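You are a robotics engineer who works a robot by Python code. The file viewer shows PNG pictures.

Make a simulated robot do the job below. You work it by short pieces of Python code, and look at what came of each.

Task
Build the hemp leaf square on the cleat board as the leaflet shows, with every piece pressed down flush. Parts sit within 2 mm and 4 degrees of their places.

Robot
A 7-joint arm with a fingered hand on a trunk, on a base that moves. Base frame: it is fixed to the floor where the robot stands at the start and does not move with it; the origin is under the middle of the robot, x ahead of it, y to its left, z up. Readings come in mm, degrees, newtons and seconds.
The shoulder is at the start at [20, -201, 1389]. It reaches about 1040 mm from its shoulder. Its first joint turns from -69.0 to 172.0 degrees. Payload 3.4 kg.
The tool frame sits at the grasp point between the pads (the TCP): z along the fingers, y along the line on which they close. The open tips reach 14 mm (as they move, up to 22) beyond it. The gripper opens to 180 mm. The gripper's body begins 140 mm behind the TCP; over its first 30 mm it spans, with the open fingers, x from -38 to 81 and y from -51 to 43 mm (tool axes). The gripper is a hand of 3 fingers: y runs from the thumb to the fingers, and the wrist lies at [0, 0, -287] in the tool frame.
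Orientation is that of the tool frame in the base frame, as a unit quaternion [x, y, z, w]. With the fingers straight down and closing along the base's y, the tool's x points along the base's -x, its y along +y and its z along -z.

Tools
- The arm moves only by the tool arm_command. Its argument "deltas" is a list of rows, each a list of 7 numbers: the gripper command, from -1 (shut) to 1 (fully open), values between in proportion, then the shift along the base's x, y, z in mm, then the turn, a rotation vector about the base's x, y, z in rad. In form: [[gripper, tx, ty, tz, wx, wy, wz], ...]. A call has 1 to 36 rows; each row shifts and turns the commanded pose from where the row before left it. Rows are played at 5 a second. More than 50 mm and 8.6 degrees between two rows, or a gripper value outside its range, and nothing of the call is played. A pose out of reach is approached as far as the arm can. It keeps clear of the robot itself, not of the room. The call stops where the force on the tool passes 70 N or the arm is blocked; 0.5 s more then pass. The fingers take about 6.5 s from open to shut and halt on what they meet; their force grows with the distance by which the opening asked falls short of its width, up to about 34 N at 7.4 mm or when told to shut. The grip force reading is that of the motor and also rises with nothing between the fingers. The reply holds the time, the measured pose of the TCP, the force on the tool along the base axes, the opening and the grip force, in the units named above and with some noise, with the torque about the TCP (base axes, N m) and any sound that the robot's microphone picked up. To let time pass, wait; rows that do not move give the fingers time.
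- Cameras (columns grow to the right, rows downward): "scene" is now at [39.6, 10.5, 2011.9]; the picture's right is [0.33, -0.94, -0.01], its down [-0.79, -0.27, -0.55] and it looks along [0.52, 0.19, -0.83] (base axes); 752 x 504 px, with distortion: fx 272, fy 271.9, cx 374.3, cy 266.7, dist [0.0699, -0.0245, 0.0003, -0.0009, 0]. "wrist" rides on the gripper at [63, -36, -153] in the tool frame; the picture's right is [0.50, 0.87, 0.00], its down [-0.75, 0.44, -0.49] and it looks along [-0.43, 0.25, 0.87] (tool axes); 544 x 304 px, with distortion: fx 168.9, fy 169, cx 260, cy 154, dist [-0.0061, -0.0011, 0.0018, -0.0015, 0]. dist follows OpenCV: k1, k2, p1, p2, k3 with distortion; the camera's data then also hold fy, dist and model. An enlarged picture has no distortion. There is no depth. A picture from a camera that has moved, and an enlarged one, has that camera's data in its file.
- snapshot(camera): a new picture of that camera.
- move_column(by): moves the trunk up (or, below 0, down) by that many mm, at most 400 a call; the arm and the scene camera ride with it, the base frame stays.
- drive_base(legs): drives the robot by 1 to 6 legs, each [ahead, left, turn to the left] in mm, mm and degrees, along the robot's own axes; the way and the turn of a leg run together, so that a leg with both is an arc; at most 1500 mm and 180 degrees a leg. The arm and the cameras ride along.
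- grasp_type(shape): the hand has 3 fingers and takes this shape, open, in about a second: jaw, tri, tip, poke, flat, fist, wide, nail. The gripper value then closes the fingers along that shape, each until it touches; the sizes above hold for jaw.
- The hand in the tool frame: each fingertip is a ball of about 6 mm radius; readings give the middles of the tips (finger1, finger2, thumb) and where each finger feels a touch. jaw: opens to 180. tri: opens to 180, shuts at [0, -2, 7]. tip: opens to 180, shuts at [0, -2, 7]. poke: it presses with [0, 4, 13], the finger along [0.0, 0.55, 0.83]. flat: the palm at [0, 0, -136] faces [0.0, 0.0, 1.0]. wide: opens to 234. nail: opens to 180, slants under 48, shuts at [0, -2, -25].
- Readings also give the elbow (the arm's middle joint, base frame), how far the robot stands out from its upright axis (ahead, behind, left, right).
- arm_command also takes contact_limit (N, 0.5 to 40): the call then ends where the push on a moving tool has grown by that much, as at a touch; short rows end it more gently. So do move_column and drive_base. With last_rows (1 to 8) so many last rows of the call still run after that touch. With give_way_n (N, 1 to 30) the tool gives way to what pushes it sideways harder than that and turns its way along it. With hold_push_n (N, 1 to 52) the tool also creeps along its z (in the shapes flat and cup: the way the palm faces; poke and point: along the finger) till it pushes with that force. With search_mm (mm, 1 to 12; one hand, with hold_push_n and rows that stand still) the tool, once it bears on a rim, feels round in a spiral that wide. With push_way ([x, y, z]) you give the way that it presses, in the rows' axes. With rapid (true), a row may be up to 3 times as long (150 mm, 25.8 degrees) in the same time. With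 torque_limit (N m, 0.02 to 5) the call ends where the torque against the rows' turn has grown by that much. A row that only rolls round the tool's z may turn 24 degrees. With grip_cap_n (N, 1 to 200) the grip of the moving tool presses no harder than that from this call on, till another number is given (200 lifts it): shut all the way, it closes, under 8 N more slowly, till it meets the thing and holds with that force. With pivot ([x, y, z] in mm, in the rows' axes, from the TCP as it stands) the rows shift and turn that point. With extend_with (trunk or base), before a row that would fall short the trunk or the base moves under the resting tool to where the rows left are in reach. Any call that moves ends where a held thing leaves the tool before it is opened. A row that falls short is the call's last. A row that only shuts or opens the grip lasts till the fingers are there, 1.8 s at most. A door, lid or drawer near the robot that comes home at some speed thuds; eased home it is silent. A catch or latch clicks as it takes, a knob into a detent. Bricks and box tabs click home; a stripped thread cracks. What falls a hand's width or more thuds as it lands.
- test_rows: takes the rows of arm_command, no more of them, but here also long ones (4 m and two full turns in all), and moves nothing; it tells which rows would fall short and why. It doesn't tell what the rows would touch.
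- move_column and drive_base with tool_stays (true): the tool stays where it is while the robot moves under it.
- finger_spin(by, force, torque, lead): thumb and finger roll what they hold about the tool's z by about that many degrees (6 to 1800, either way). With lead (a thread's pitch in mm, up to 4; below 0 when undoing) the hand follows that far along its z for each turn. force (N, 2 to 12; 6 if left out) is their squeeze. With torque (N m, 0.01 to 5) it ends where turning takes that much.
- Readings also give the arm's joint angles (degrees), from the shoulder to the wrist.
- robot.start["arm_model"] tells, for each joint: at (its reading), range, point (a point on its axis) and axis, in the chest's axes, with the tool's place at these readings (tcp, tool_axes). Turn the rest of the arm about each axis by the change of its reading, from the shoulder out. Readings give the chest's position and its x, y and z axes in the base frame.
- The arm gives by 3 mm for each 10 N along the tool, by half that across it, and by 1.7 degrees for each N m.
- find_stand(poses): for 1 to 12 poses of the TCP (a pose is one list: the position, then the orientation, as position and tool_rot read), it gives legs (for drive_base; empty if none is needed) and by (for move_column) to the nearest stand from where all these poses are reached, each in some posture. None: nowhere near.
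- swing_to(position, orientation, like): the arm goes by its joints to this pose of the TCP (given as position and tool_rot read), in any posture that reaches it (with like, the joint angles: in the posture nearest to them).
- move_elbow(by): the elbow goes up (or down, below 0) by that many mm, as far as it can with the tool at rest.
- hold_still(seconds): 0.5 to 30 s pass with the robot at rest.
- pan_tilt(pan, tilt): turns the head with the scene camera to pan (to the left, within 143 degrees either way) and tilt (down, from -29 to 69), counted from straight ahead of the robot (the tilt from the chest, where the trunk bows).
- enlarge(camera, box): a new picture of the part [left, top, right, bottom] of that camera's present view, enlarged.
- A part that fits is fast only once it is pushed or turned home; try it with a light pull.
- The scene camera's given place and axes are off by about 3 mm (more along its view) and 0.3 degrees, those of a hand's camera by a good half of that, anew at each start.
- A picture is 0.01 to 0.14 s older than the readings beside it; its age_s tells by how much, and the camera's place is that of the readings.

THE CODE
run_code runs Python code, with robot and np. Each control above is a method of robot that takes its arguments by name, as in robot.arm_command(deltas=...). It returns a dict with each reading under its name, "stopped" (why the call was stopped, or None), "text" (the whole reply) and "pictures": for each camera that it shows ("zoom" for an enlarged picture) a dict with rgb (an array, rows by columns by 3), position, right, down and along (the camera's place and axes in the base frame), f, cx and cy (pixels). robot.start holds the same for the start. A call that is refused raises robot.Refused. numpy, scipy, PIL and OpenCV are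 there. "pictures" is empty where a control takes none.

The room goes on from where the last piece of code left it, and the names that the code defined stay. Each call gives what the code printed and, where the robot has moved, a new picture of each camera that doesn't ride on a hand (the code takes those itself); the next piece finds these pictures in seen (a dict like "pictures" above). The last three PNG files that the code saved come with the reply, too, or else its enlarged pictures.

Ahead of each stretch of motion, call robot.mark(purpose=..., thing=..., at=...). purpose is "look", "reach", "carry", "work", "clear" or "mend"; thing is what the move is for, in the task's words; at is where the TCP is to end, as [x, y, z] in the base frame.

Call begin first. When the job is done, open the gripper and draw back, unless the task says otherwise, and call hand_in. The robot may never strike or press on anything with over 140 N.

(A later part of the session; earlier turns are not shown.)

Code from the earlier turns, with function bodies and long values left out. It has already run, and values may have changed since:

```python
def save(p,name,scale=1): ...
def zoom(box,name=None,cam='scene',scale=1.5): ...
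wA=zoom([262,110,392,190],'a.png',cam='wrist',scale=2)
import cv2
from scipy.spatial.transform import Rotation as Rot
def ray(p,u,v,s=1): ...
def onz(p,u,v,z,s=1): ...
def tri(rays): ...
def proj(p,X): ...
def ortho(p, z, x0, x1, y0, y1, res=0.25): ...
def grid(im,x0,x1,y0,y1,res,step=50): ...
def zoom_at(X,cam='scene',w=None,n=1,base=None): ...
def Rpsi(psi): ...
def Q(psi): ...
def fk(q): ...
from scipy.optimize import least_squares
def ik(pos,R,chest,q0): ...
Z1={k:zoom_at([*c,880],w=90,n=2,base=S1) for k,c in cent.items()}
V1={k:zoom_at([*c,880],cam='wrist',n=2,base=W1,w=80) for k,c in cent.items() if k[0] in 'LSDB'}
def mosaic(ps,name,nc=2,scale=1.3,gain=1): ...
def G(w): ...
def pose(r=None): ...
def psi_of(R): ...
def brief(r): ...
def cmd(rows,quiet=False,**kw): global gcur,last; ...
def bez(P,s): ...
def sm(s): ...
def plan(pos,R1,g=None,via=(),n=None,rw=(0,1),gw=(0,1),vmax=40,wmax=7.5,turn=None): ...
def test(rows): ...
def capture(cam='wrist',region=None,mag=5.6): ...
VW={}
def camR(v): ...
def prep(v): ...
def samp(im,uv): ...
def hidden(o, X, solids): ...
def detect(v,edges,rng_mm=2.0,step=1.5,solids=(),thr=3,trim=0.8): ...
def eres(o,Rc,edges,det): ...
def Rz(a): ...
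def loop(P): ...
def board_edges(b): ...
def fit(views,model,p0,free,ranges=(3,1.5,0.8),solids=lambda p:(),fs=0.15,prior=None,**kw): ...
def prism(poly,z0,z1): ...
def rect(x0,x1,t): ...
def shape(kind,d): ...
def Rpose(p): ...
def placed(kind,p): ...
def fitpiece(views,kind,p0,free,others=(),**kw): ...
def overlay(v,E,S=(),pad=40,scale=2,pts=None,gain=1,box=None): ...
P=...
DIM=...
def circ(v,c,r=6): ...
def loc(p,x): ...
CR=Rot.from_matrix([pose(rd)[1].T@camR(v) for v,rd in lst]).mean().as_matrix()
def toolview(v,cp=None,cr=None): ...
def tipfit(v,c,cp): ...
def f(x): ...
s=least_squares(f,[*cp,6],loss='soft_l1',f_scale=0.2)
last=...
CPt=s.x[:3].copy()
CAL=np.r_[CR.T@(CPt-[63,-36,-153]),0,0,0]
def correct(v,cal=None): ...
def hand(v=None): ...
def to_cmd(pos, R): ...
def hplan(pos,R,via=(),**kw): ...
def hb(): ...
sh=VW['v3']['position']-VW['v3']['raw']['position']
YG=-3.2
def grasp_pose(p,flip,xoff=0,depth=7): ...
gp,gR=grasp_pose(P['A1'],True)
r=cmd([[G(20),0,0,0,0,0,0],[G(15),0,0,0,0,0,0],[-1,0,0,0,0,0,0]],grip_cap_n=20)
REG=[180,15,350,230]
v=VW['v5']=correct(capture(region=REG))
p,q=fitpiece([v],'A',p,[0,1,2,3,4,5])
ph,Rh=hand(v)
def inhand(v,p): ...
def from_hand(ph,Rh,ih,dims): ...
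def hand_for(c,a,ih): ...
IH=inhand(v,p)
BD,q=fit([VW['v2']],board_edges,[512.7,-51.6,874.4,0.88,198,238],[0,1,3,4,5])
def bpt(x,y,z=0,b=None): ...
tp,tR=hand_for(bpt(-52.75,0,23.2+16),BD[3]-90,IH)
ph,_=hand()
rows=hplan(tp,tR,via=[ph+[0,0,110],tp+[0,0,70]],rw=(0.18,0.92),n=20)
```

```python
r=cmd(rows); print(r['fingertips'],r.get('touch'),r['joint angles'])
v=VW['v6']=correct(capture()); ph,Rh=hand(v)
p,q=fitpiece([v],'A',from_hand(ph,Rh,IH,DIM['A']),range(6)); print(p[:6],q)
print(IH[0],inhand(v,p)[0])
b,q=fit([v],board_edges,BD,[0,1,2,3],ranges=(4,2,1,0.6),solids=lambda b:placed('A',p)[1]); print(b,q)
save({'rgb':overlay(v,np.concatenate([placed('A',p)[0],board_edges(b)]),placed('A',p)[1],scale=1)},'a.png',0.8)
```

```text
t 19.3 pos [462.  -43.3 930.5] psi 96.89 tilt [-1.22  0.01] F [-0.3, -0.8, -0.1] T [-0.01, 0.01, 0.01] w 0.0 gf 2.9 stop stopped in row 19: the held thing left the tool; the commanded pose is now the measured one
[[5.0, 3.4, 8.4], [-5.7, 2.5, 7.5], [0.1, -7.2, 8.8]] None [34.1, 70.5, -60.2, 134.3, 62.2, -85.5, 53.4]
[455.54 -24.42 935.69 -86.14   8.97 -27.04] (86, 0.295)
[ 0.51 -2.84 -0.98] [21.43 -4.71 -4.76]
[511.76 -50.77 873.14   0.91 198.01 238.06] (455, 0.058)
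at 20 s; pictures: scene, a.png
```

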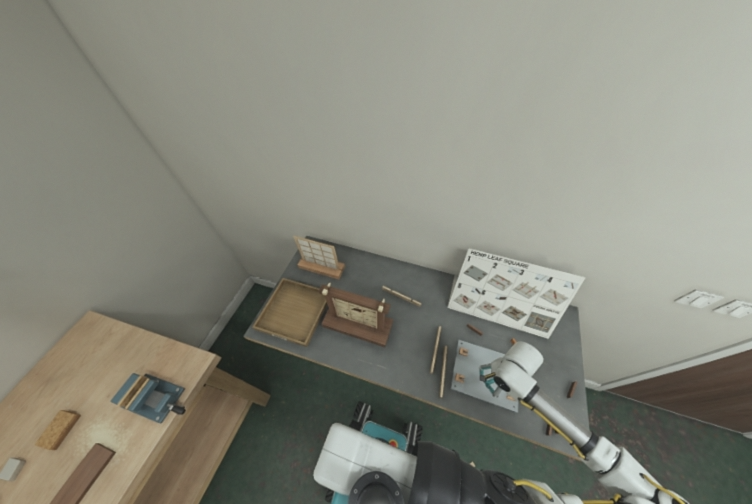

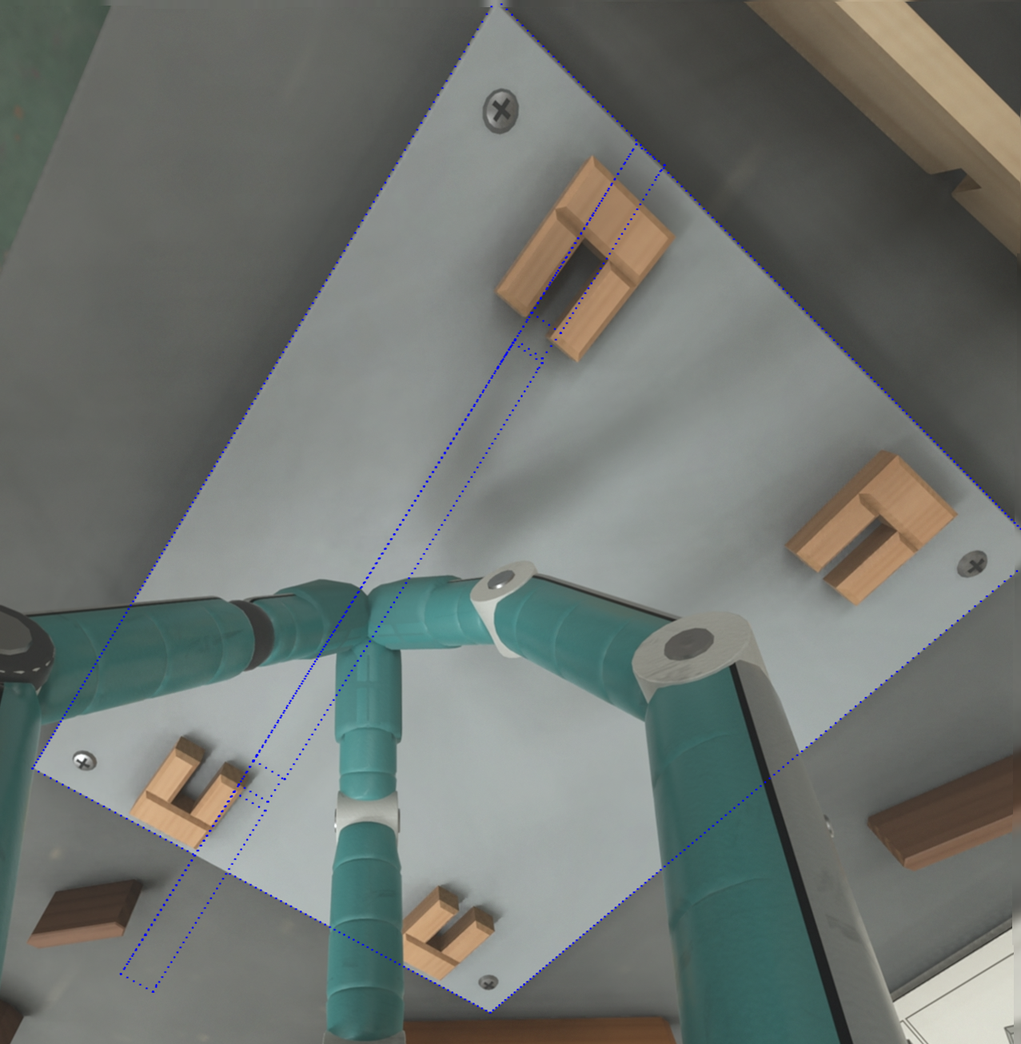

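```python
print(last['text'])
w=robot.snapshot(camera='wrist')['pictures']['wrist']; save(w,'w.png',2.5)
sv=capture('scene',[150,220,700,504],mag=2.6); save(sv,'a.png')
```

```text
t: 19.3
position: [462.0, -43.3, 930.5]
tool_rot: [0.663, 0.748, -0.007, -0.008]
force: [-0.3, -0.8, -0.1]
wrist_torque: [-0.01, 0.01, 0.01]
width: 0.0
grasp_force: 2.9
shape: jaw
fingertips: [[5.0, 3.4, 8.4], [-5.7, 2.5, 7.5], [0.1, -7.2, 8.8]]
joint angles: [34.1, 70.5, -60.2, 134.3, 62.2, -85.5, 53.4]
elbow: [206.2, -295.5, 1270.5]
joints allow a turn about the tool's z of: [120.0, -220.0]
trunk travel left (down, up): [-495.0, 48.0]
robot x, y, heading: [88.9, 257.7, 0.2]
stands out: [429.0, 273.0, 264.0, 638.0]
chest position: [91.7, 251.0, 1389.3]
chest axes: [[1.0, 0.0, -0.003], [0.0001, 1.0, 0.0051], [0.003, -0.0051, 1.0]]
head pan, tilt: [19.3, 56.5]
heard: thud, thud
stopped in row 19: the held thing left the tool; the commanded pose is now the measured one
at 20 s; pictures: w.png, a.png
```

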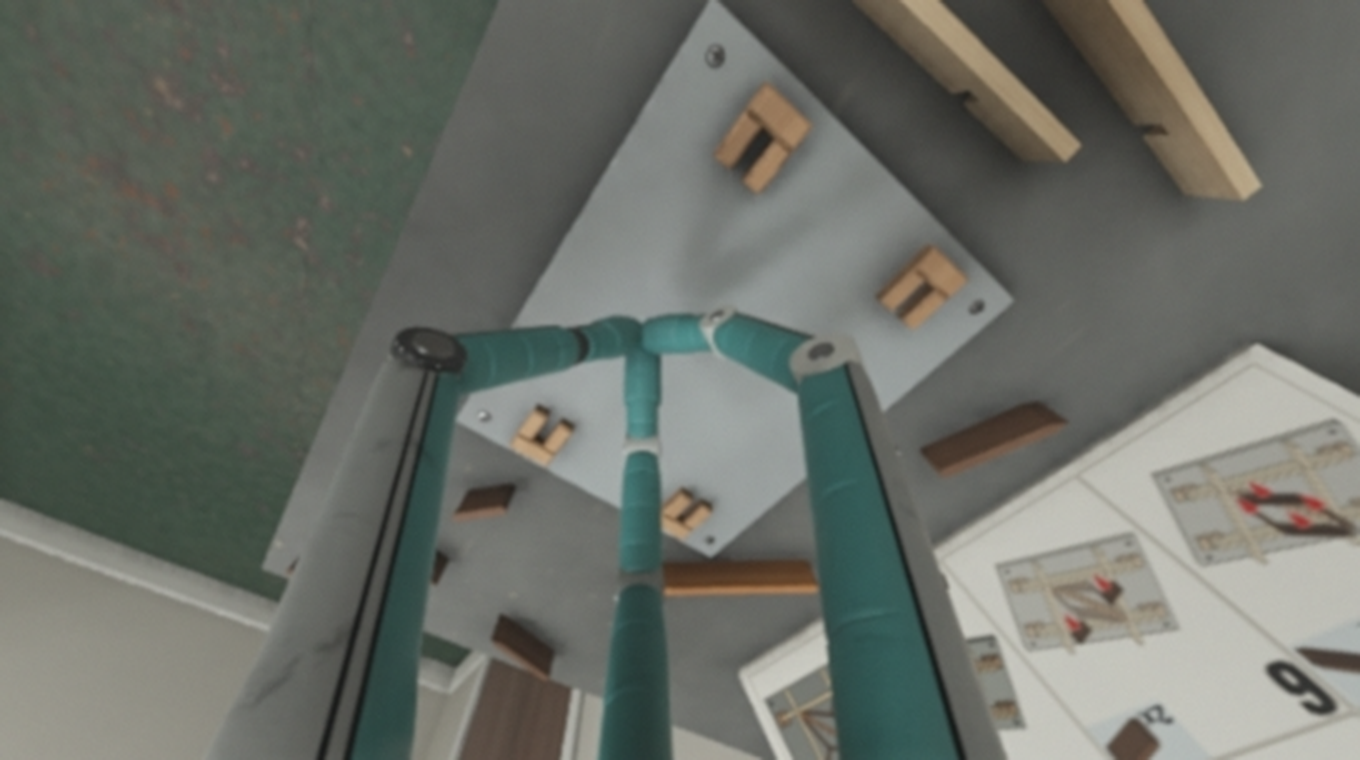

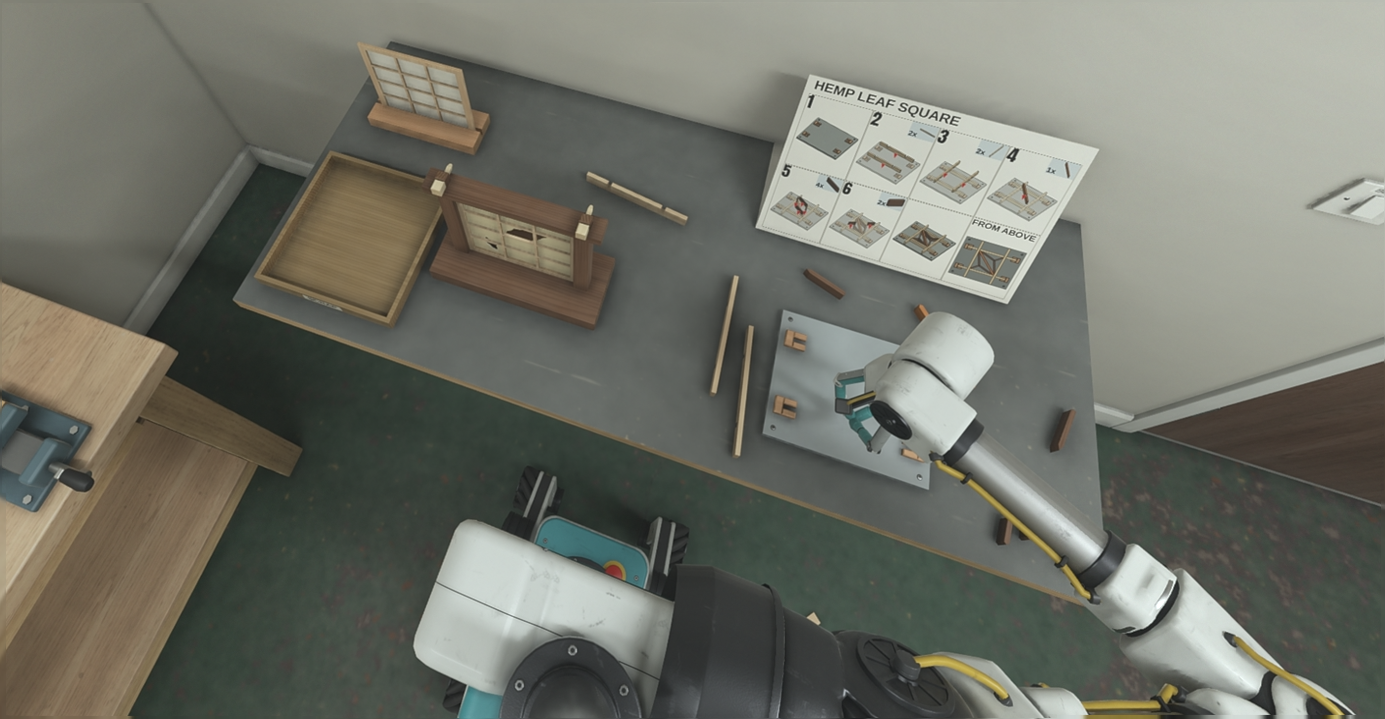

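```python
X=onz(sv,812,618,4); print(X)
z=zoom_at(X,w=70); save(z,'a.png')
print(proj(w,X))
for k in ('B1','B2','L1','A2','L2'):
    zz=zoom_at(P[k][:3],w=90); p0=P[k].copy(); p0[:3]+=[-2,-2,0]
    p1,q=fitpiece([Z1[k]],k[0],p0,[0,1,3]); p2,q2=fitpiece([zz],k[0],p1,[0,1,3]); print(k,p1[:4],p2[:4],q2)
save(capture(region=[0,0,220,304],mag=3),'b.png')
```

```text
[ 263.39 -276.76    4.  ]
[[212.96  86.85]]
B1 [461.83 102.89 884.95   5.24] [461.77 103.57 884.95   5.24] (472, 0.032)
B2 [536.49 148.78 884.95   1.61] [536.41 149.47 884.95   1.61] (460, 0.04)
L1 [673.83  10.13 884.25  70.61] [673.93  10.82 884.25  70.64] (187, 0.031)
A2 [724.09 351.09 884.95  81.3 ] [724.   351.76 884.95  81.33] (501, 0.055)
L2 [ 558.76 -357.79  884.25  161.  ] [ 558.96 -357.41  884.25  161.03] (141, 0.126)
at 20 s; pictures: a.png, b.png
```

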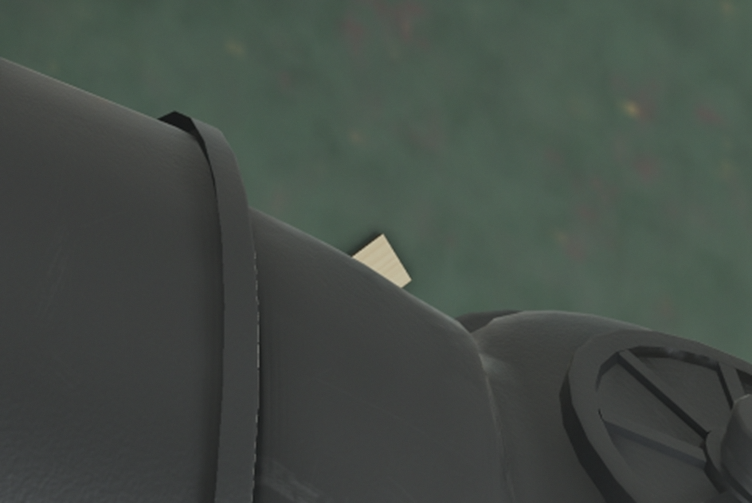

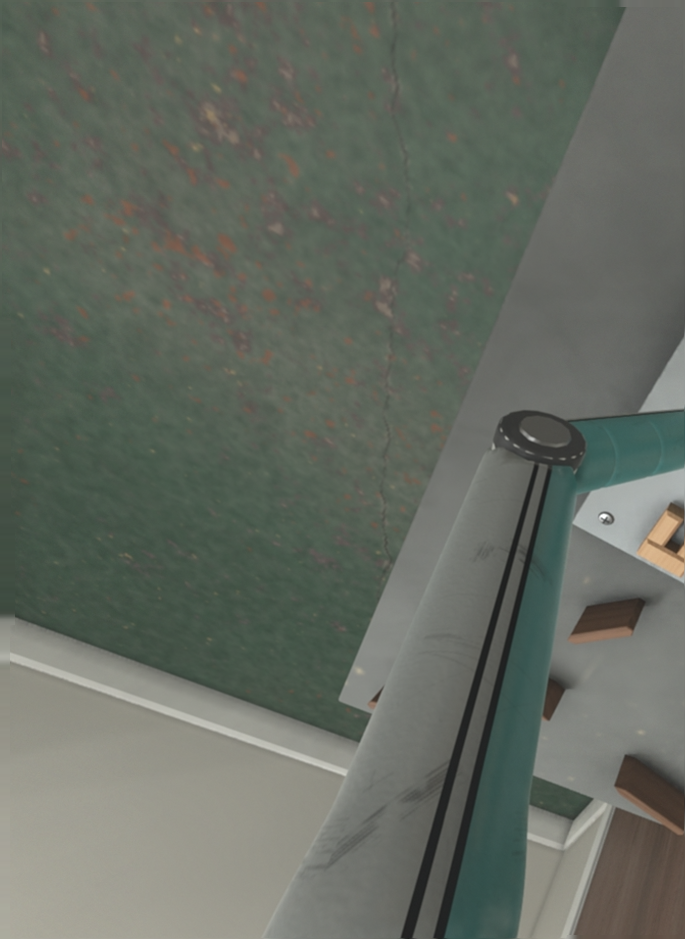

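```python
c1,c2,c3=onz(z,384,234,7),onz(z,411,280,7),onz(z,352,256,7); print(c1,c2,c3)
d=(c3-c1)/np.linalg.norm(c3-c1); FLC=(c1+c2)/2+97.5*d; print(FLC,np.degrees(np.arctan2(d[1],d[0])))
print('leg foot',onz(wA,85,75,0,2))
v=VW['v6']
def board6(b):
    return (loop([[b[6]/2,b[7]/2,0],[-b[6]/2,b[7]/2,0],[-b[6]/2,-b[7]/2,0],[b[6]/2,-b[7]/2,0]]))@Rpose(b).T+b[:3]
b6,q=fit([v],board6,[511.76,-50.77,873.14,.91,0,0,198,238],range(6),ranges=(2,1,.5)); print(b6,q)
def reframe(v,b):
    prep(v); w=dict(v); R=Rpose(b); w['position']=(v['position']-b[:3])@R; w['right'],w['down'],w['along']=(R.T@camR(v)).T; return w
vb=reframe(v,b6)
tiles=[]
for c in [(53,95),(53,-95),(-53,95),(-53,-95)]:
    bx=(c[0]-20,c[0]+20,c[1]-25,c[1]+25); tiles.append(grid(ortho(vb,8,*bx,0.08),*bx,0.08,5))
mosaic(tiles,'a.png',2,1)
```

```text
[ 275.32 -278.85    7.  ] [ 259.49 -295.7     7.  ] [ 259.64 -263.89    7.  ]
[ 196.85 -219.97    7.  ] 136.3511998794359
leg foot [ 609.17 -328.9     0.  ]
[511.71 -50.79 873.14   0.91   0.04  -0.08 198.   238.  ] (463, 0.023)
at 20 s; pictures: a.png
```

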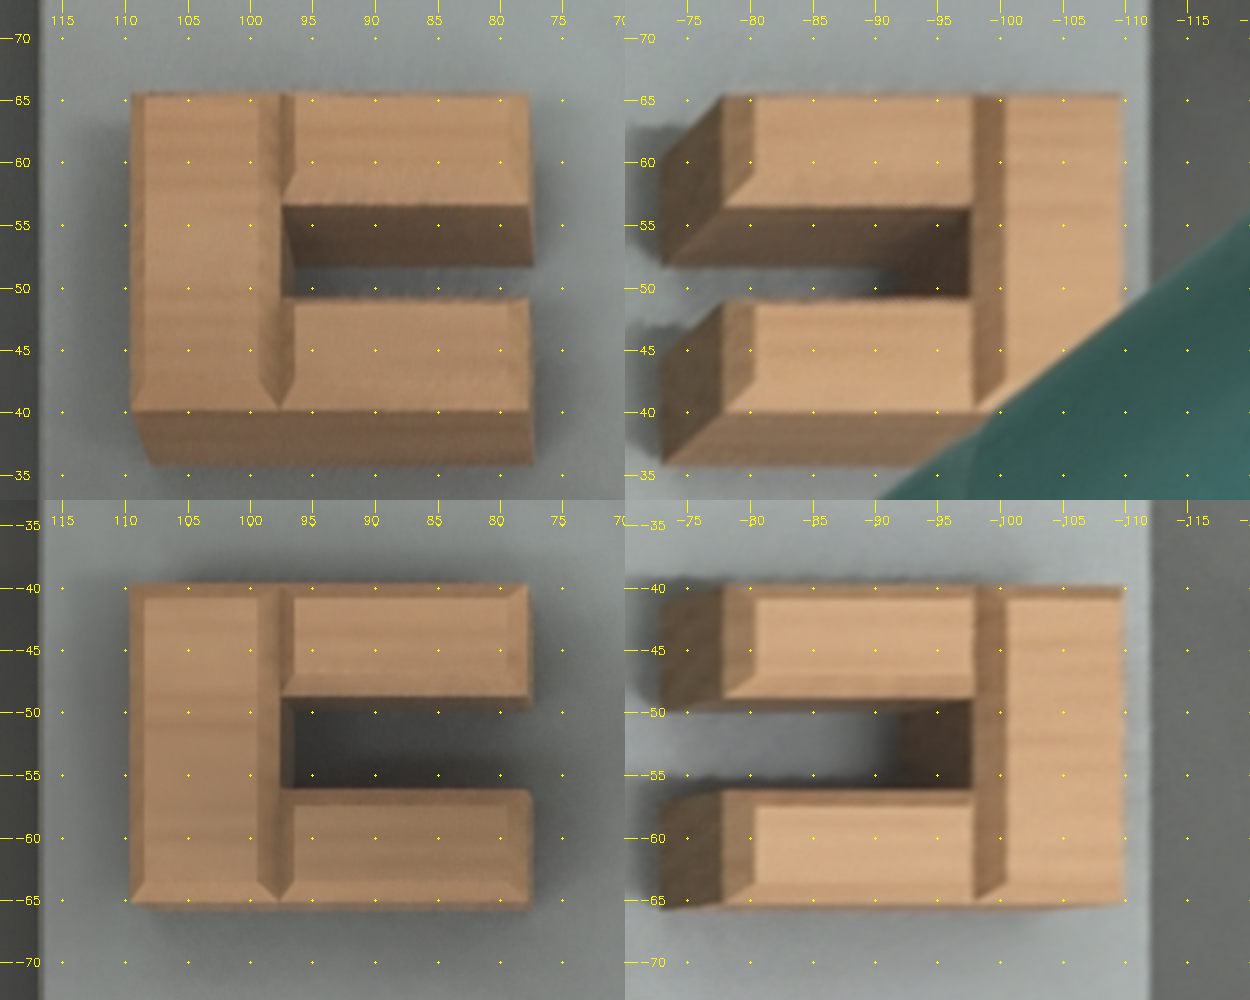

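```python
def jig_local(d):
    lx,ly,pit,sw,ow,ye,yi,yo,hc=d
    E=[loop([[lx/2,ly/2,0],[-lx/2,ly/2,0],[-lx/2,-ly/2,0],[lx/2,-ly/2,0]])];S=[]
    for sx in (1,-1):
        for sy in (1,-1):
            U=np.array([[-ow,yi],[-sw/2,yi],[-sw/2,ye],[sw/2,ye],[sw/2,yi],[ow,yi],[ow,yo],[-ow,yo]])*[1,sy]+[sx*pit/2,0]
            E+= [loop(np.c_[U,np.full(8,hc)]),loop(np.c_[U,np.zeros(8)])]
            for x0,x1,y0,y1 in [(-ow,-sw/2,yi,yo),(sw/2,ow,yi,yo),(-ow,ow,ye,yo)]:
                S+=prism(np.array([[x0,y0],[x1,y0],[x1,y1],[x0,y1]])*[1,sy]+[sx*pit/2,0],-1,hc)[1]
    return np.concatenate(E),S
def xf(ES,p):
    E,S=ES; R=Rpose(p); c=np.array(p[:3]); return E@R.T+c,[(N@R.T,d+N@R.T@c) for N,d in S]
def jig(b): return xf(jig_local(b[6:]),b)
JD=[198,238,105.4,7.3,12.7,97.6,77.6,109.6,7.7]
for n,b in (('v6',b6),('v2',np.r_[BD[:4],0,0])):
    j,q=fit([VW[n]],lambda b:jig(b)[0],np.r_[b[:6],JD],[0,1,2,3,4,5,6,8,9,10,11,12,13,14],ranges=(1,.6,.5),solids=lambda b:jig(b)[1],step=1); print(j,q)
    if n=='v6': j6=j
save({'rgb':overlay(VW['v6'],*jig(j6),scale=1.2)},'a.png')
```

```text
[511.88 -50.8  873.11   0.89   0.04   0.04 198.29 238.   105.31   7.56  12.7   97.64  77.84 109.65   8.11] (1537, 0.048)
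[511.48 -51.87 874.52   0.89  -0.03   0.09 198.06 238.   105.53   7.74  12.61  97.88  78.   109.75   7.36] (1647, 0.053)
at 20 s; pictures: a.png
```

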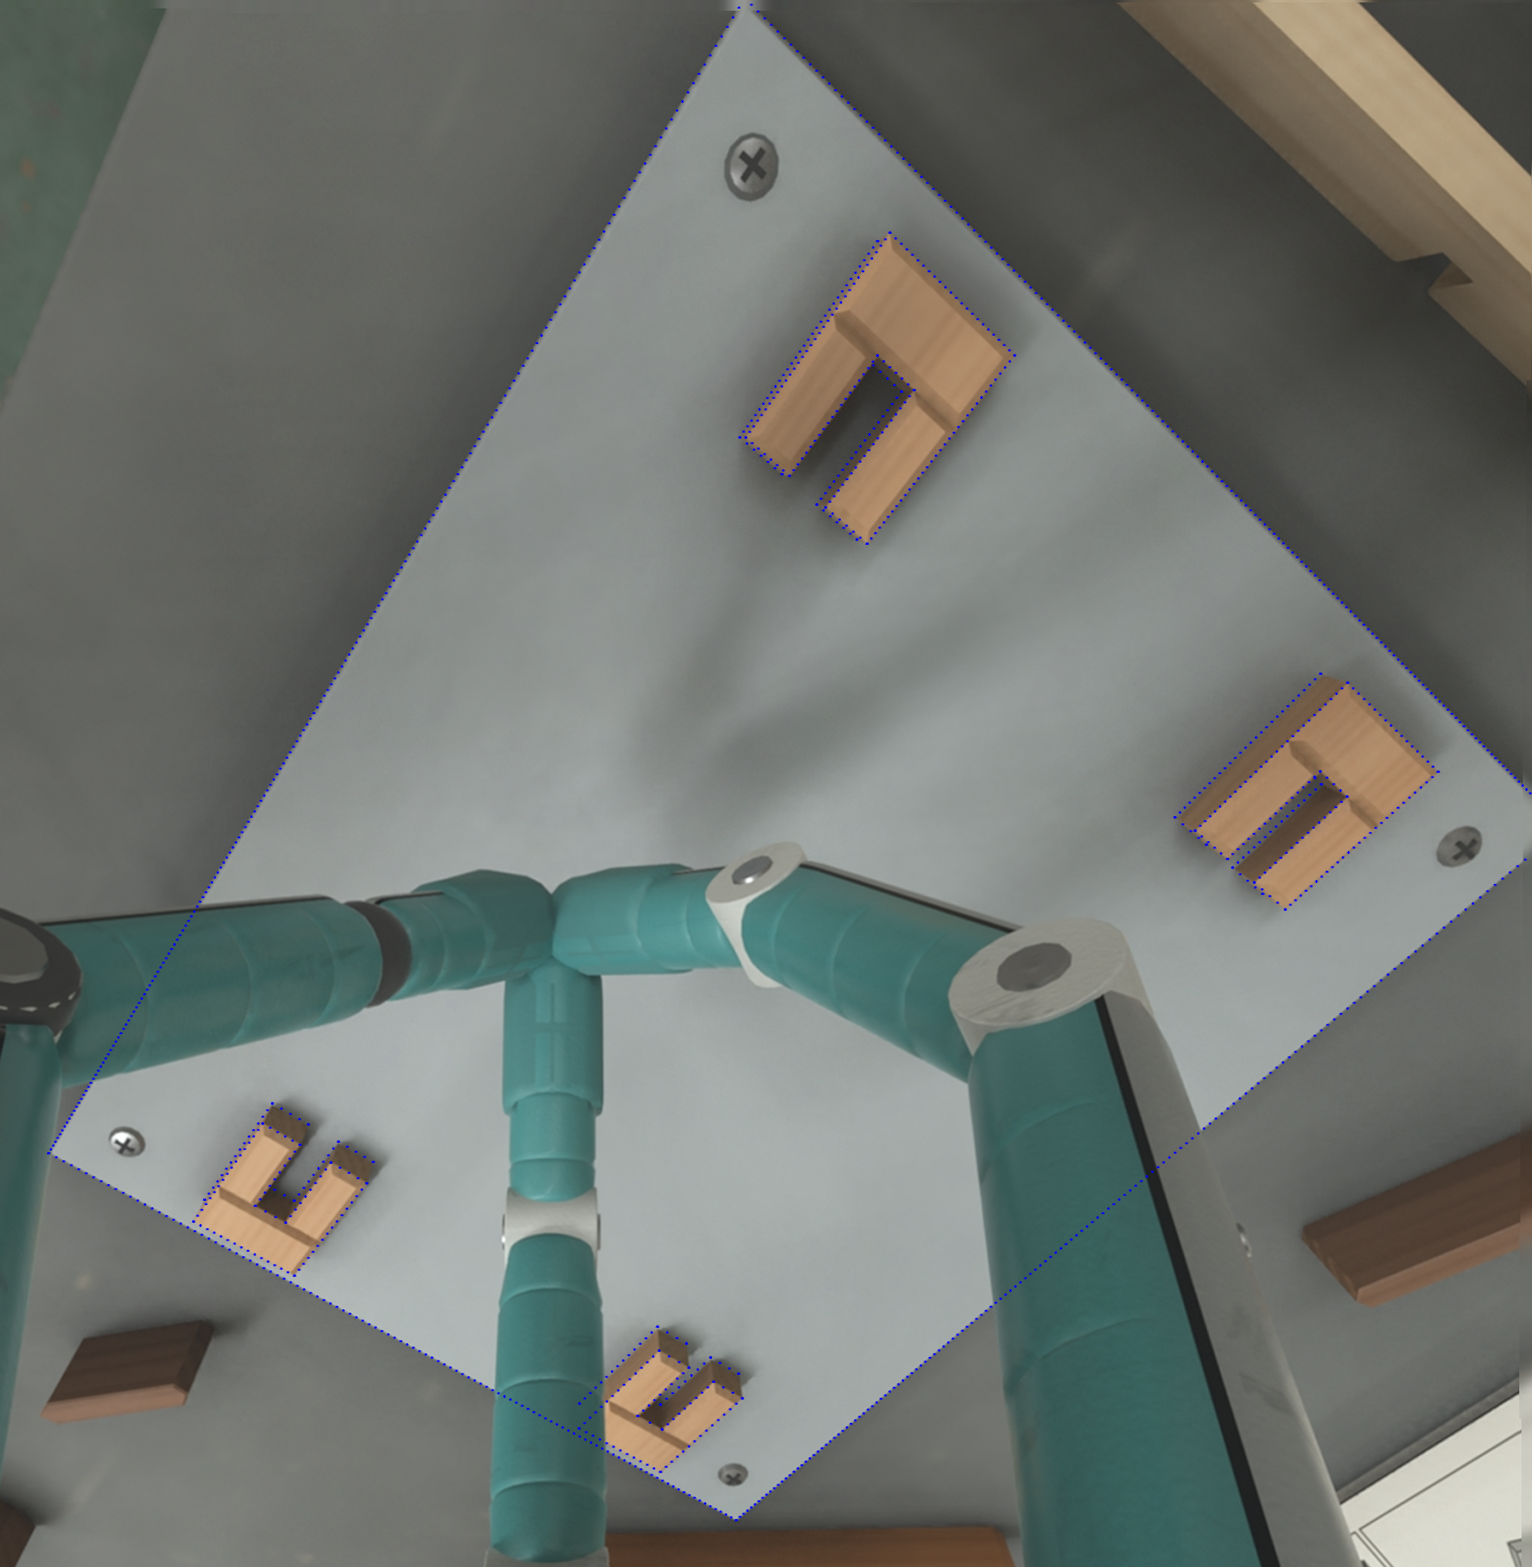

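```python
JD=[198.1,238,105.4,7.5,12.7,97.65,77.8,109.65,8.0]
BD=np.r_[511.7,-51.3,873.8,0.89,0,0,JD]
P['A2'][:4]=[725.8,354.5,884.8,81.3]
gp,gR=grasp_pose(P['A2'],False,depth=11)
robot.mark(purpose='reach',thing='second notched bar',at=[float(x) for x in gp])
ph,_=hand()
rows=hplan(gp+[0,0,28],gR,via=[ph+[60,0,80],[730,80,1000],gp+[0,0,110]],g=G(34),n=16); print(len(rows)); test(rows)
r=cmd(rows); print(r['elbow'],r['joint angles'])
v=VW['v7']=correct(capture(region=REG))
p,q=fitpiece([v],'A',P['A2'],[0,1,2,3],ranges=(4,2,1,.6)); print(p[:6],q); hb()
save({'rgb':overlay(v,*placed('A',p),scale=1)},'a.png')
```

```text
26
every row is in reach
fingertips at the last pose, as now bent (base frame): [[730.0, 359.0, 901.0], [730.0, 350.0, 901.0], [722.0, 356.0, 902.0]]
t 25.4 pos [729.3 354.5 909.5] psi 81.56 tilt [-0.24  0.1 ] F [0.2, 0.7, -0.4] T [0.01, 0.0, 0.0] w 31.9 gf 0.0 stop None
[453.4, 112.1, 1219.6] [62.2, -3.8, -72.3, 56.9, 56.4, -89.7, 64.8]
[726.69 356.88 884.74  81.34   0.     0.  ] (491, 0.031)
hand [729.68 354.87 909.91] psi 81.61 tilt [-0.28  0.06]
at 25 s; pictures: scene, a.png
```

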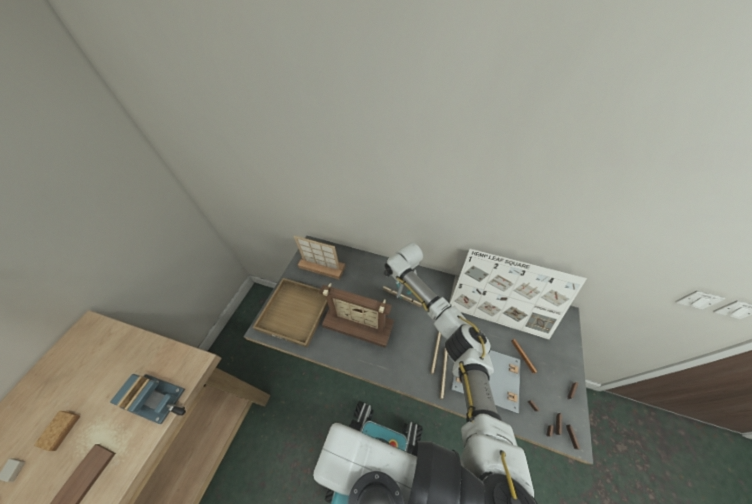

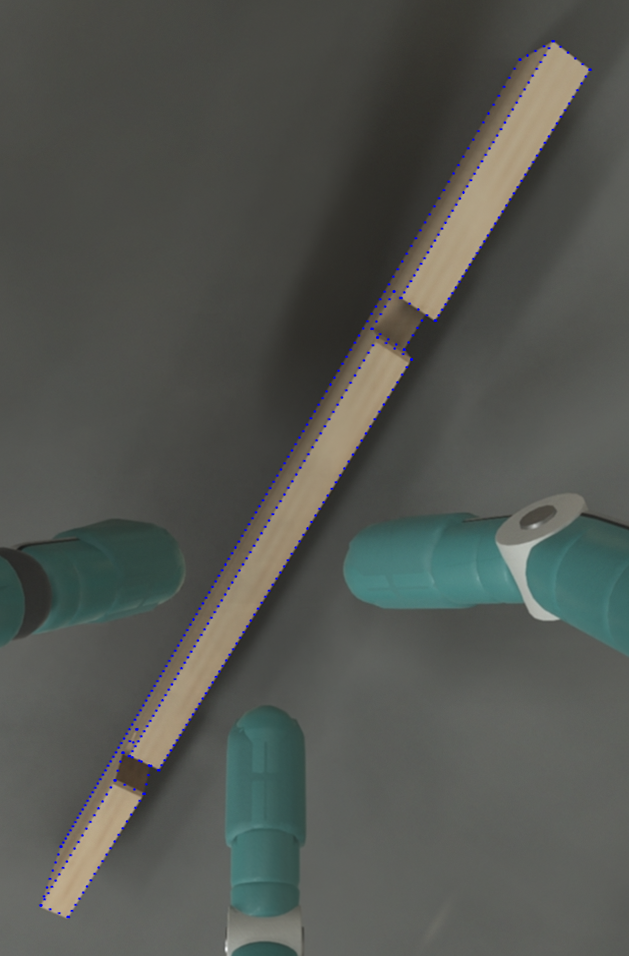

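```python
P['A2']=p
gp,gR=grasp_pose(p,False,depth=11)
cmd(hplan(gp,gR,g=G(26),n=6),contact_limit=6)
r=cmd([[-1,0,0,0,0,0,0]],grip_cap_n=6); print(r['fingertips'],r.get('touch'))
def quick(kind,p0,w=300,free=range(6),**kw):
    z=correct(dict(robot.enlarge(camera='wrist',box=[100,15,440,215])['pictures']['zoom']))
    p,q=fitpiece([z],kind,p0,free,**kw); return z,p,q
def show_ih(ih): print('in hand',ih[0],'rot',np.degrees(Rot.from_matrix(ih[1]@(np.diag([1,-1,-1]) if ih[1][0,0]>0 else np.diag([-1,1,-1]))).as_rotvec()))
v=correct(capture(region=REG)); p,q=fitpiece([v],'A',p,range(6)); print(p[:6],q); IH=inhand(v,p); show_ih(IH)
im1=overlay(v,*placed('A',p),scale=1)
robot.mark(purpose='carry',thing='second notched bar',at=[567,-50.5,893])
r=cmd([[-1,0,0,1.5,0,0,0]]*4+[[-1,0,0,0,0,0,0]]*4); print(r['fingertips'],r.get('touch'))
v=correct(capture(region=REG)); p,q=fitpiece([v],'A',from_hand(*hand(v),IH,DIM['A']),range(6)); print(p[:6],q); IH=inhand(v,p); show_ih(IH)
mosaic([im1,overlay(v,*placed('A',p),scale=1)],'a.png',2,1)
```

```text
t 27.4 pos [728.5 356.8 880.3] psi 81.24 tilt [ 0.07 -0.09] F [-0.3, -0.4, 1.1] T [0.01, 0.01, 0.01] w 25.2 gf 0.0 stop None
t 29.0 pos [728.6 356.7 880.1] psi 81.24 tilt [ 0.07 -0.09] F [-0.2, 0.3, -0.6] T [0.0, 0.02, -0.02] w 3.2 gf 6.2 stop None
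[[3.5, 5.4, 7.4], [-5.0, 5.3, 6.7], [0.1, -10.6, 8.4]] [None, None, [-0.2, -6.2, 8.0]]
[725.36 357.24 885.29  79.66  -5.53  -0.03] (416, 0.048)
in hand [-0.26 -3.8  -4.9 ] rot [-5.44 -0.01  1.55]
t 30.7 pos [728.1 356.9 886.7] psi 81.24 tilt [ 0.07 -0.09] F [0.0, 0.1, 1.0] T [-0.02, -0.05, -0.01] w 3.5 gf 6.0 stop None
[[3.5, 5.4, 7.4], [-5.0, 5.3, 6.7], [0.1, -10.6, 8.4]] [None, None, [-0.1, -6.8, 7.8]]
[724.31 356.58 889.96  79.44 -10.56   1.67] (458, 0.026)
in hand [-0.07 -3.57 -3.7 ] rot [-10.4   -1.84   1.72]
at 31 s; pictures: scene, a.png
```

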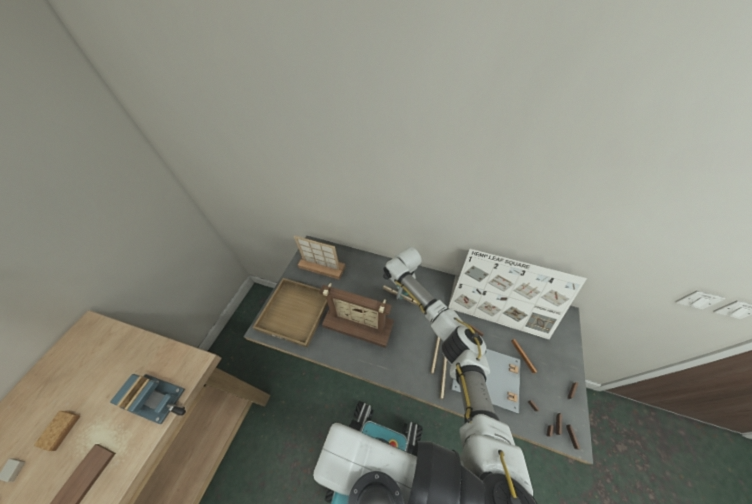

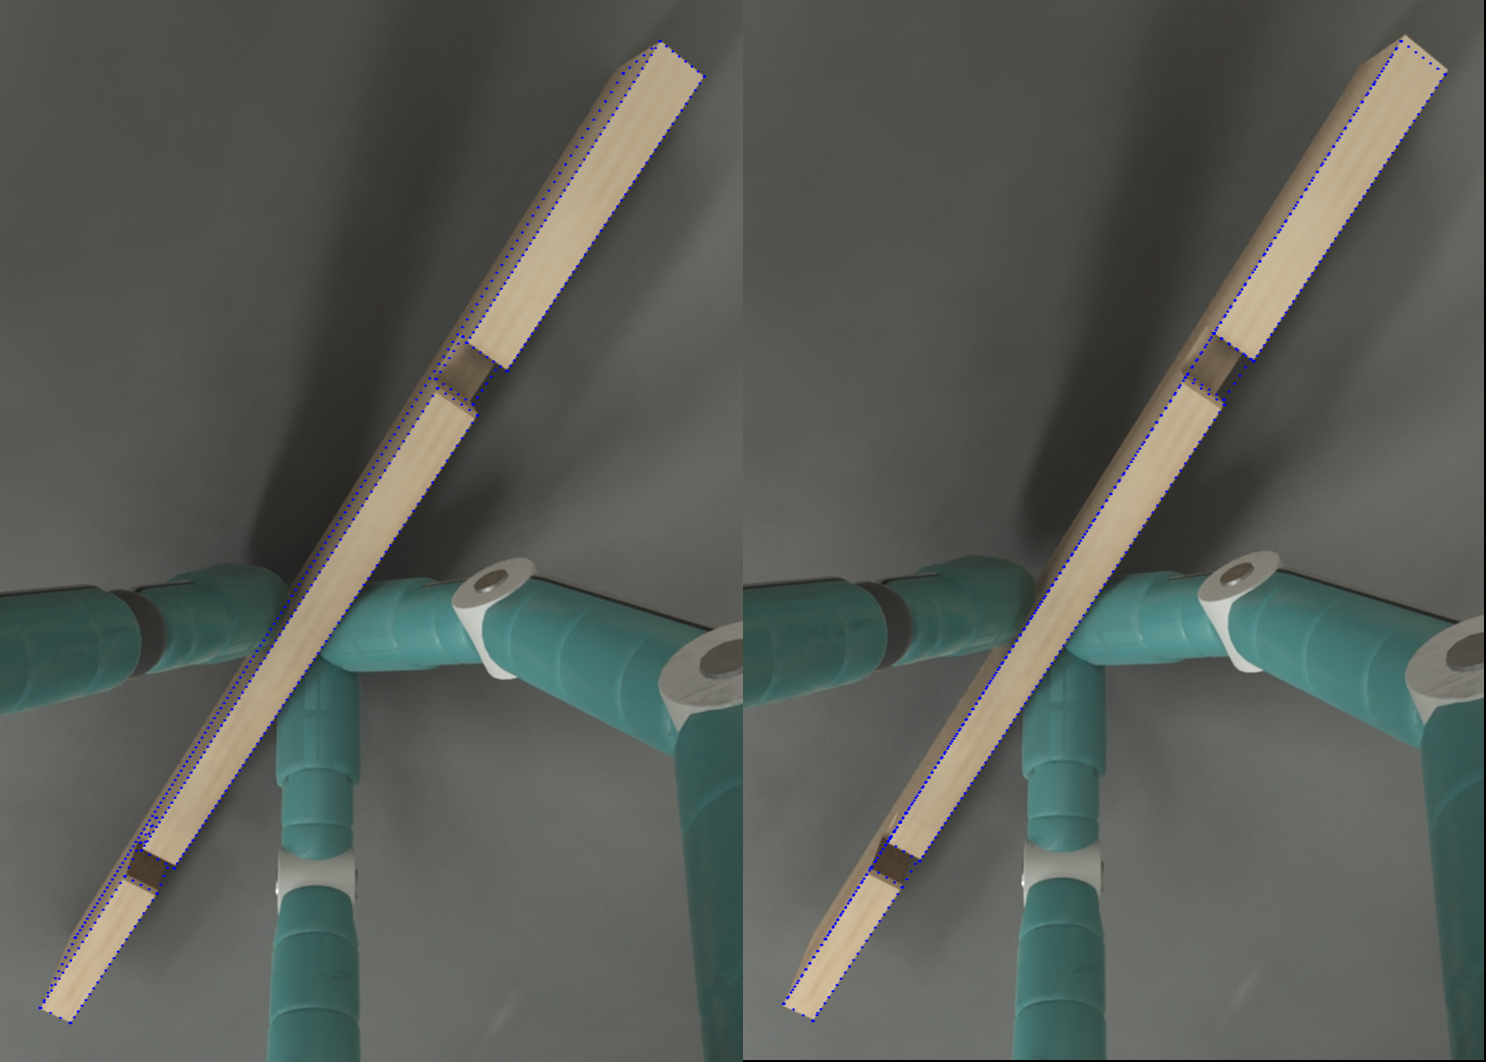

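```python
def chroma_view(v):
    prep(v)
    if 'ch' not in v:
        b=cv2.GaussianBlur(v['rgb'].astype(np.float32),(0,0),1.0); L=b.sum(2)+15
        v['ch']=np.stack([(b[...,0]-b[...,2])/L*500,np.log(L)*12,np.zeros_like(L)],2).astype(np.float32)
    w=dict(v); w['fl']=v['ch']; return w
def fitheld(v,kind,p0,free=range(6),others=(),first=2.5,prior=(0.02,0.02,0.02,0.02,0.05,0.05),top_only=False):
    p=np.array(p0,float); free=list(free); vc=chroma_view(v)
    El=shape(kind,p[6:])[0]; top=np.where((abs(El[:,:,2])<1e-6).all(1))[0]; low=np.setdiff1d(np.arange(len(El)),top)
    pr=np.r_[prior,np.full(6,0.05)]
    for rt,rl in ((first,0),(first/2,0),(0.8,0),(0.6,1.8),(0.6,1.0),(0.5,0.6)):
        if top_only: rl=0
        E,S=placed(kind,p); S=S+list(others)
        d=detect(v,E[top],rt,solids=S,step=1,trim=0.6); d[:,0]=top[d[:,0].astype(int)]
        if rl:
            d2=detect(vc,E[low],rl,solids=S,step=1,thr=4,trim=0.6); d2[:,0]=low[d2[:,0].astype(int)]; d=np.vstack([d,d2])
        fr=[i for i in free if (rl or i!=4) and (rt<1 or i in (0,1,3) or (i==2 and rt<first))]
        def f(x):
            q=p.copy(); q[fr]=x
            return np.r_[eres(v['position'],camR(v),placed(kind,q)[0],d),(x-np.array(p0)[fr])*pr[fr]]
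        s=least_squares(f,p[fr],loss='soft_l1' if max(rt,rl)>1 else 'cauchy',f_scale=0.15); p[fr]=s.x
    r=abs(s.fun[:len(d)])
    return p,(len(d),round(float(np.median(r)),3),round(float((r<0.2).mean()),2))
p,q=fitheld(v,'A',from_hand(*hand(v),(np.array([0,-3.3,-4.5]),np.diag([1.,-1,-1])@Rz(-1.5)),DIM['A'])); print(p[:6],q); IH=inhand(v,p); show_ih(IH)
save({'rgb':overlay(v,*placed('A',p),scale=1.3)},'a.png')
```

```text
[724.15 356.79 890.99  79.42  -2.5    1.12] (656, 0.022, 0.94)
in hand [ 0.11 -3.77 -4.73] rot [-2.35 -1.17  1.74]
at 31 s; pictures: a.png
```

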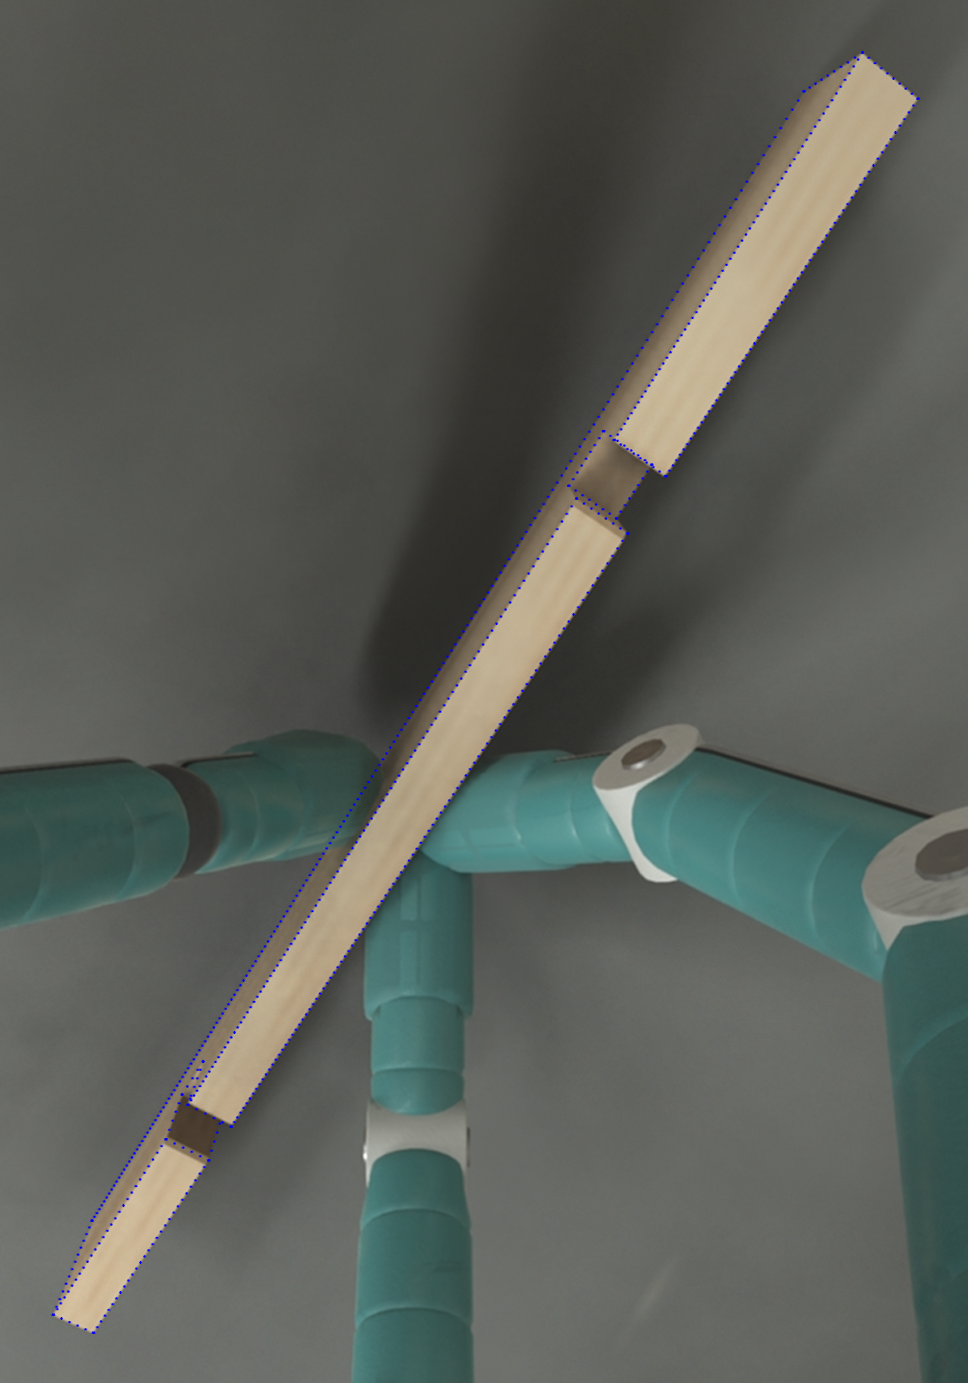

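```python
last=robot.hold_still(seconds=3); brief(last); print(last['fingertips'],last.get('touch'))
v=correct(capture(region=REG)); p,q=fitheld(v,'A',from_hand(*hand(v),IH,DIM['A'])); print(p[:6],q); IH=inhand(v,p); show_ih(IH)
save({'rgb':overlay(v,*placed('A',p),scale=1)},'a.png',0.8)
```

```text
t 33.7 pos [728.  357.  886.6] psi 81.24 tilt [ 0.07 -0.09] F [0.1, -0.2, -0.1] T [0.0, -0.02, -0.01] w 3.5 gf 6.3 stop None
[[3.5, 5.4, 7.4], [-5.0, 5.3, 6.7], [0.1, -10.6, 8.4]] [None, None, [0.1, -7.1, 7.9]]
[724.13 356.79 890.9   79.43  -2.49   1.12] (654, 0.021, 0.94)
in hand [ 0.12 -3.77 -4.74] rot [-2.35 -1.17  1.74]
at 34 s; pictures: scene, a.png
```

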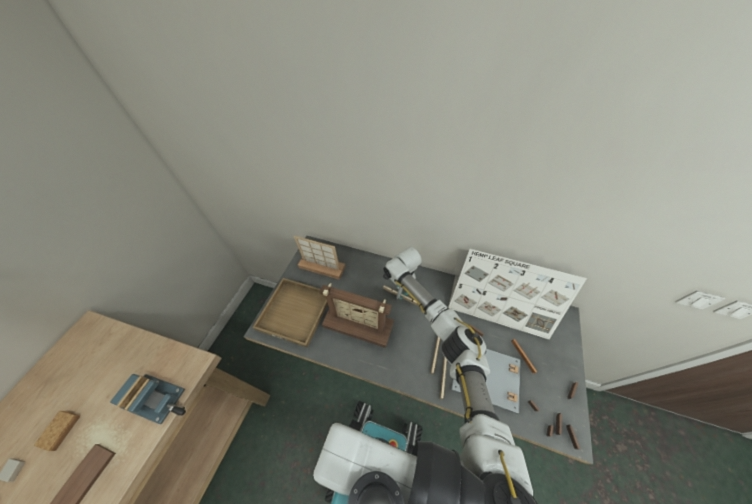

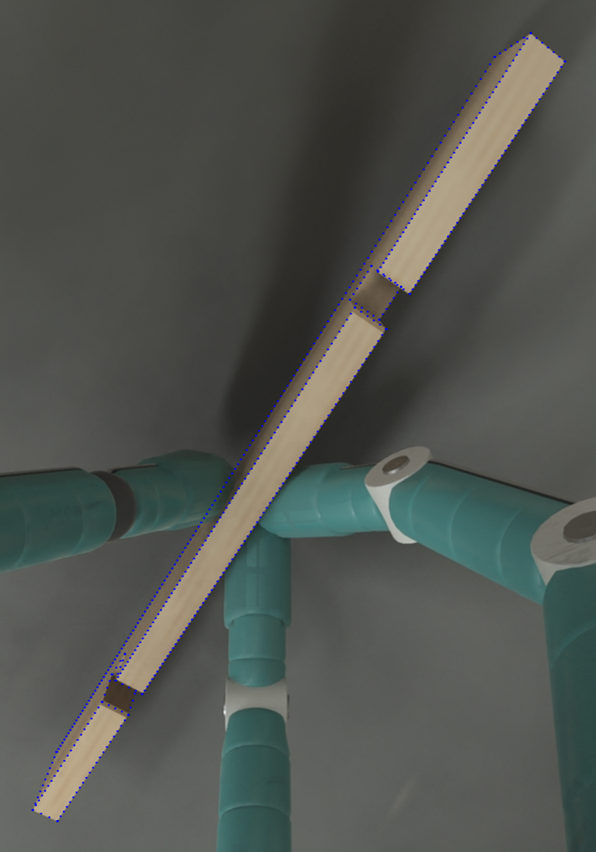

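```python
HB=23.1
tp,tR=hand_for(bpt(52.7,0,HB+15),BD[3]+90,IH)
ph,_=hand()
rows=hplan(tp,tR,via=[ph+[-10,-10,90],[670,60,955],tp+[0,0,50]],n=24,vmax=32); print(len(rows)); test(rows)
r=cmd(rows); print(r['fingertips'],r.get('touch'),r['elbow'])
FIX={}   # placed parts, in the board frame
def scene_local(skip=()):
    E,S=jig_local(JD); E=[E]
    for k,p in FIX.items():
        if k in skip: continue
        e,s_=placed(k[0],p); S=S+s_
        if k[0] in 'AB': E.append(e[(abs(shape(k[0],p[6:])[0][:,:,2])<1e-6).all(1)])
    return np.concatenate(E),S
def locate(v,extra=(),skip=()):
    ES=scene_local(skip)
    b,q=fit([v],lambda b:xf(ES,b)[0][:4],BD[:6],[0,1,2,3],ranges=(4,2),solids=lambda b:xf(ES,b)[1]+list(extra),prior=[.2,.2,.2,2])
    b,q=fit([v],lambda b:xf(ES,b)[0],b,range(6),ranges=(1,.6,.5),solids=lambda b:xf(ES,b)[1]+list(extra),prior=[.05,.05,.05,1,1,1])
    return b,q
def look_held(kind,name='a.png',dims=None,scale=1,region=None,**kw):
    global IH,v,vb,pb,bb
    v=correct(capture(region=region)); p0=from_hand(*hand(v),IH,DIM[kind] if dims is None else dims)
    bb,q=locate(v,placed(kind,p0)[1]); print('board',bb,q)
    vb=reframe(v,bb); p0=from_hand(*hand(vb),IH,p0[6:])
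    pb,q=fitheld(vb,kind,p0,others=scene_local()[1],**kw); print('piece in board',pb[:6],q,'bottom',loc(pb,[0,0,-pb[8]])[0])
    IH=inhand(vb,pb); show_ih(IH)
    E,S=placed(kind,pb); E2,S2=scene_local()
    if name: save({'rgb':overlay(vb,np.concatenate([E,E2]),S+S2,scale=scale,box=E.reshape(-1,3),pad=130)},name)
if r['stopped'] is None: look_held('A')
```

```text
31
every row is in reach
fingertips at the last pose, as now bent (base frame): [[573.0, -45.0, 899.0], [573.0, -54.0, 899.0], [557.0, -50.0, 899.0]]
t 40.3 pos [568.6 -50.4 906.4] psi 92.17 tilt [-1.96  0.94] F [-0.2, 0.3, 0.0] T [0.03, -0.01, -0.01] w 3.5 gf 5.8 stop None
[[3.5, 5.4, 7.4], [-5.0, 5.3, 6.7], [0.1, -10.6, 8.4]] [None, None, [0.0, -7.2, 7.4]] [272.8, -254.2, 1224.5]
board [511.2  -51.75 873.63   0.8   -0.04   0.02] (615, 0.056)
piece in board [53.37 -1.65 38.81 89.39 -0.83  0.3 ] (642, 0.023, 0.9) bottom [53.7  -1.77 15.61]
in hand [ 0.09 -3.81 -4.69] rot [-2.88 -1.25  1.96]
at 40 s; pictures: scene, a.png
```

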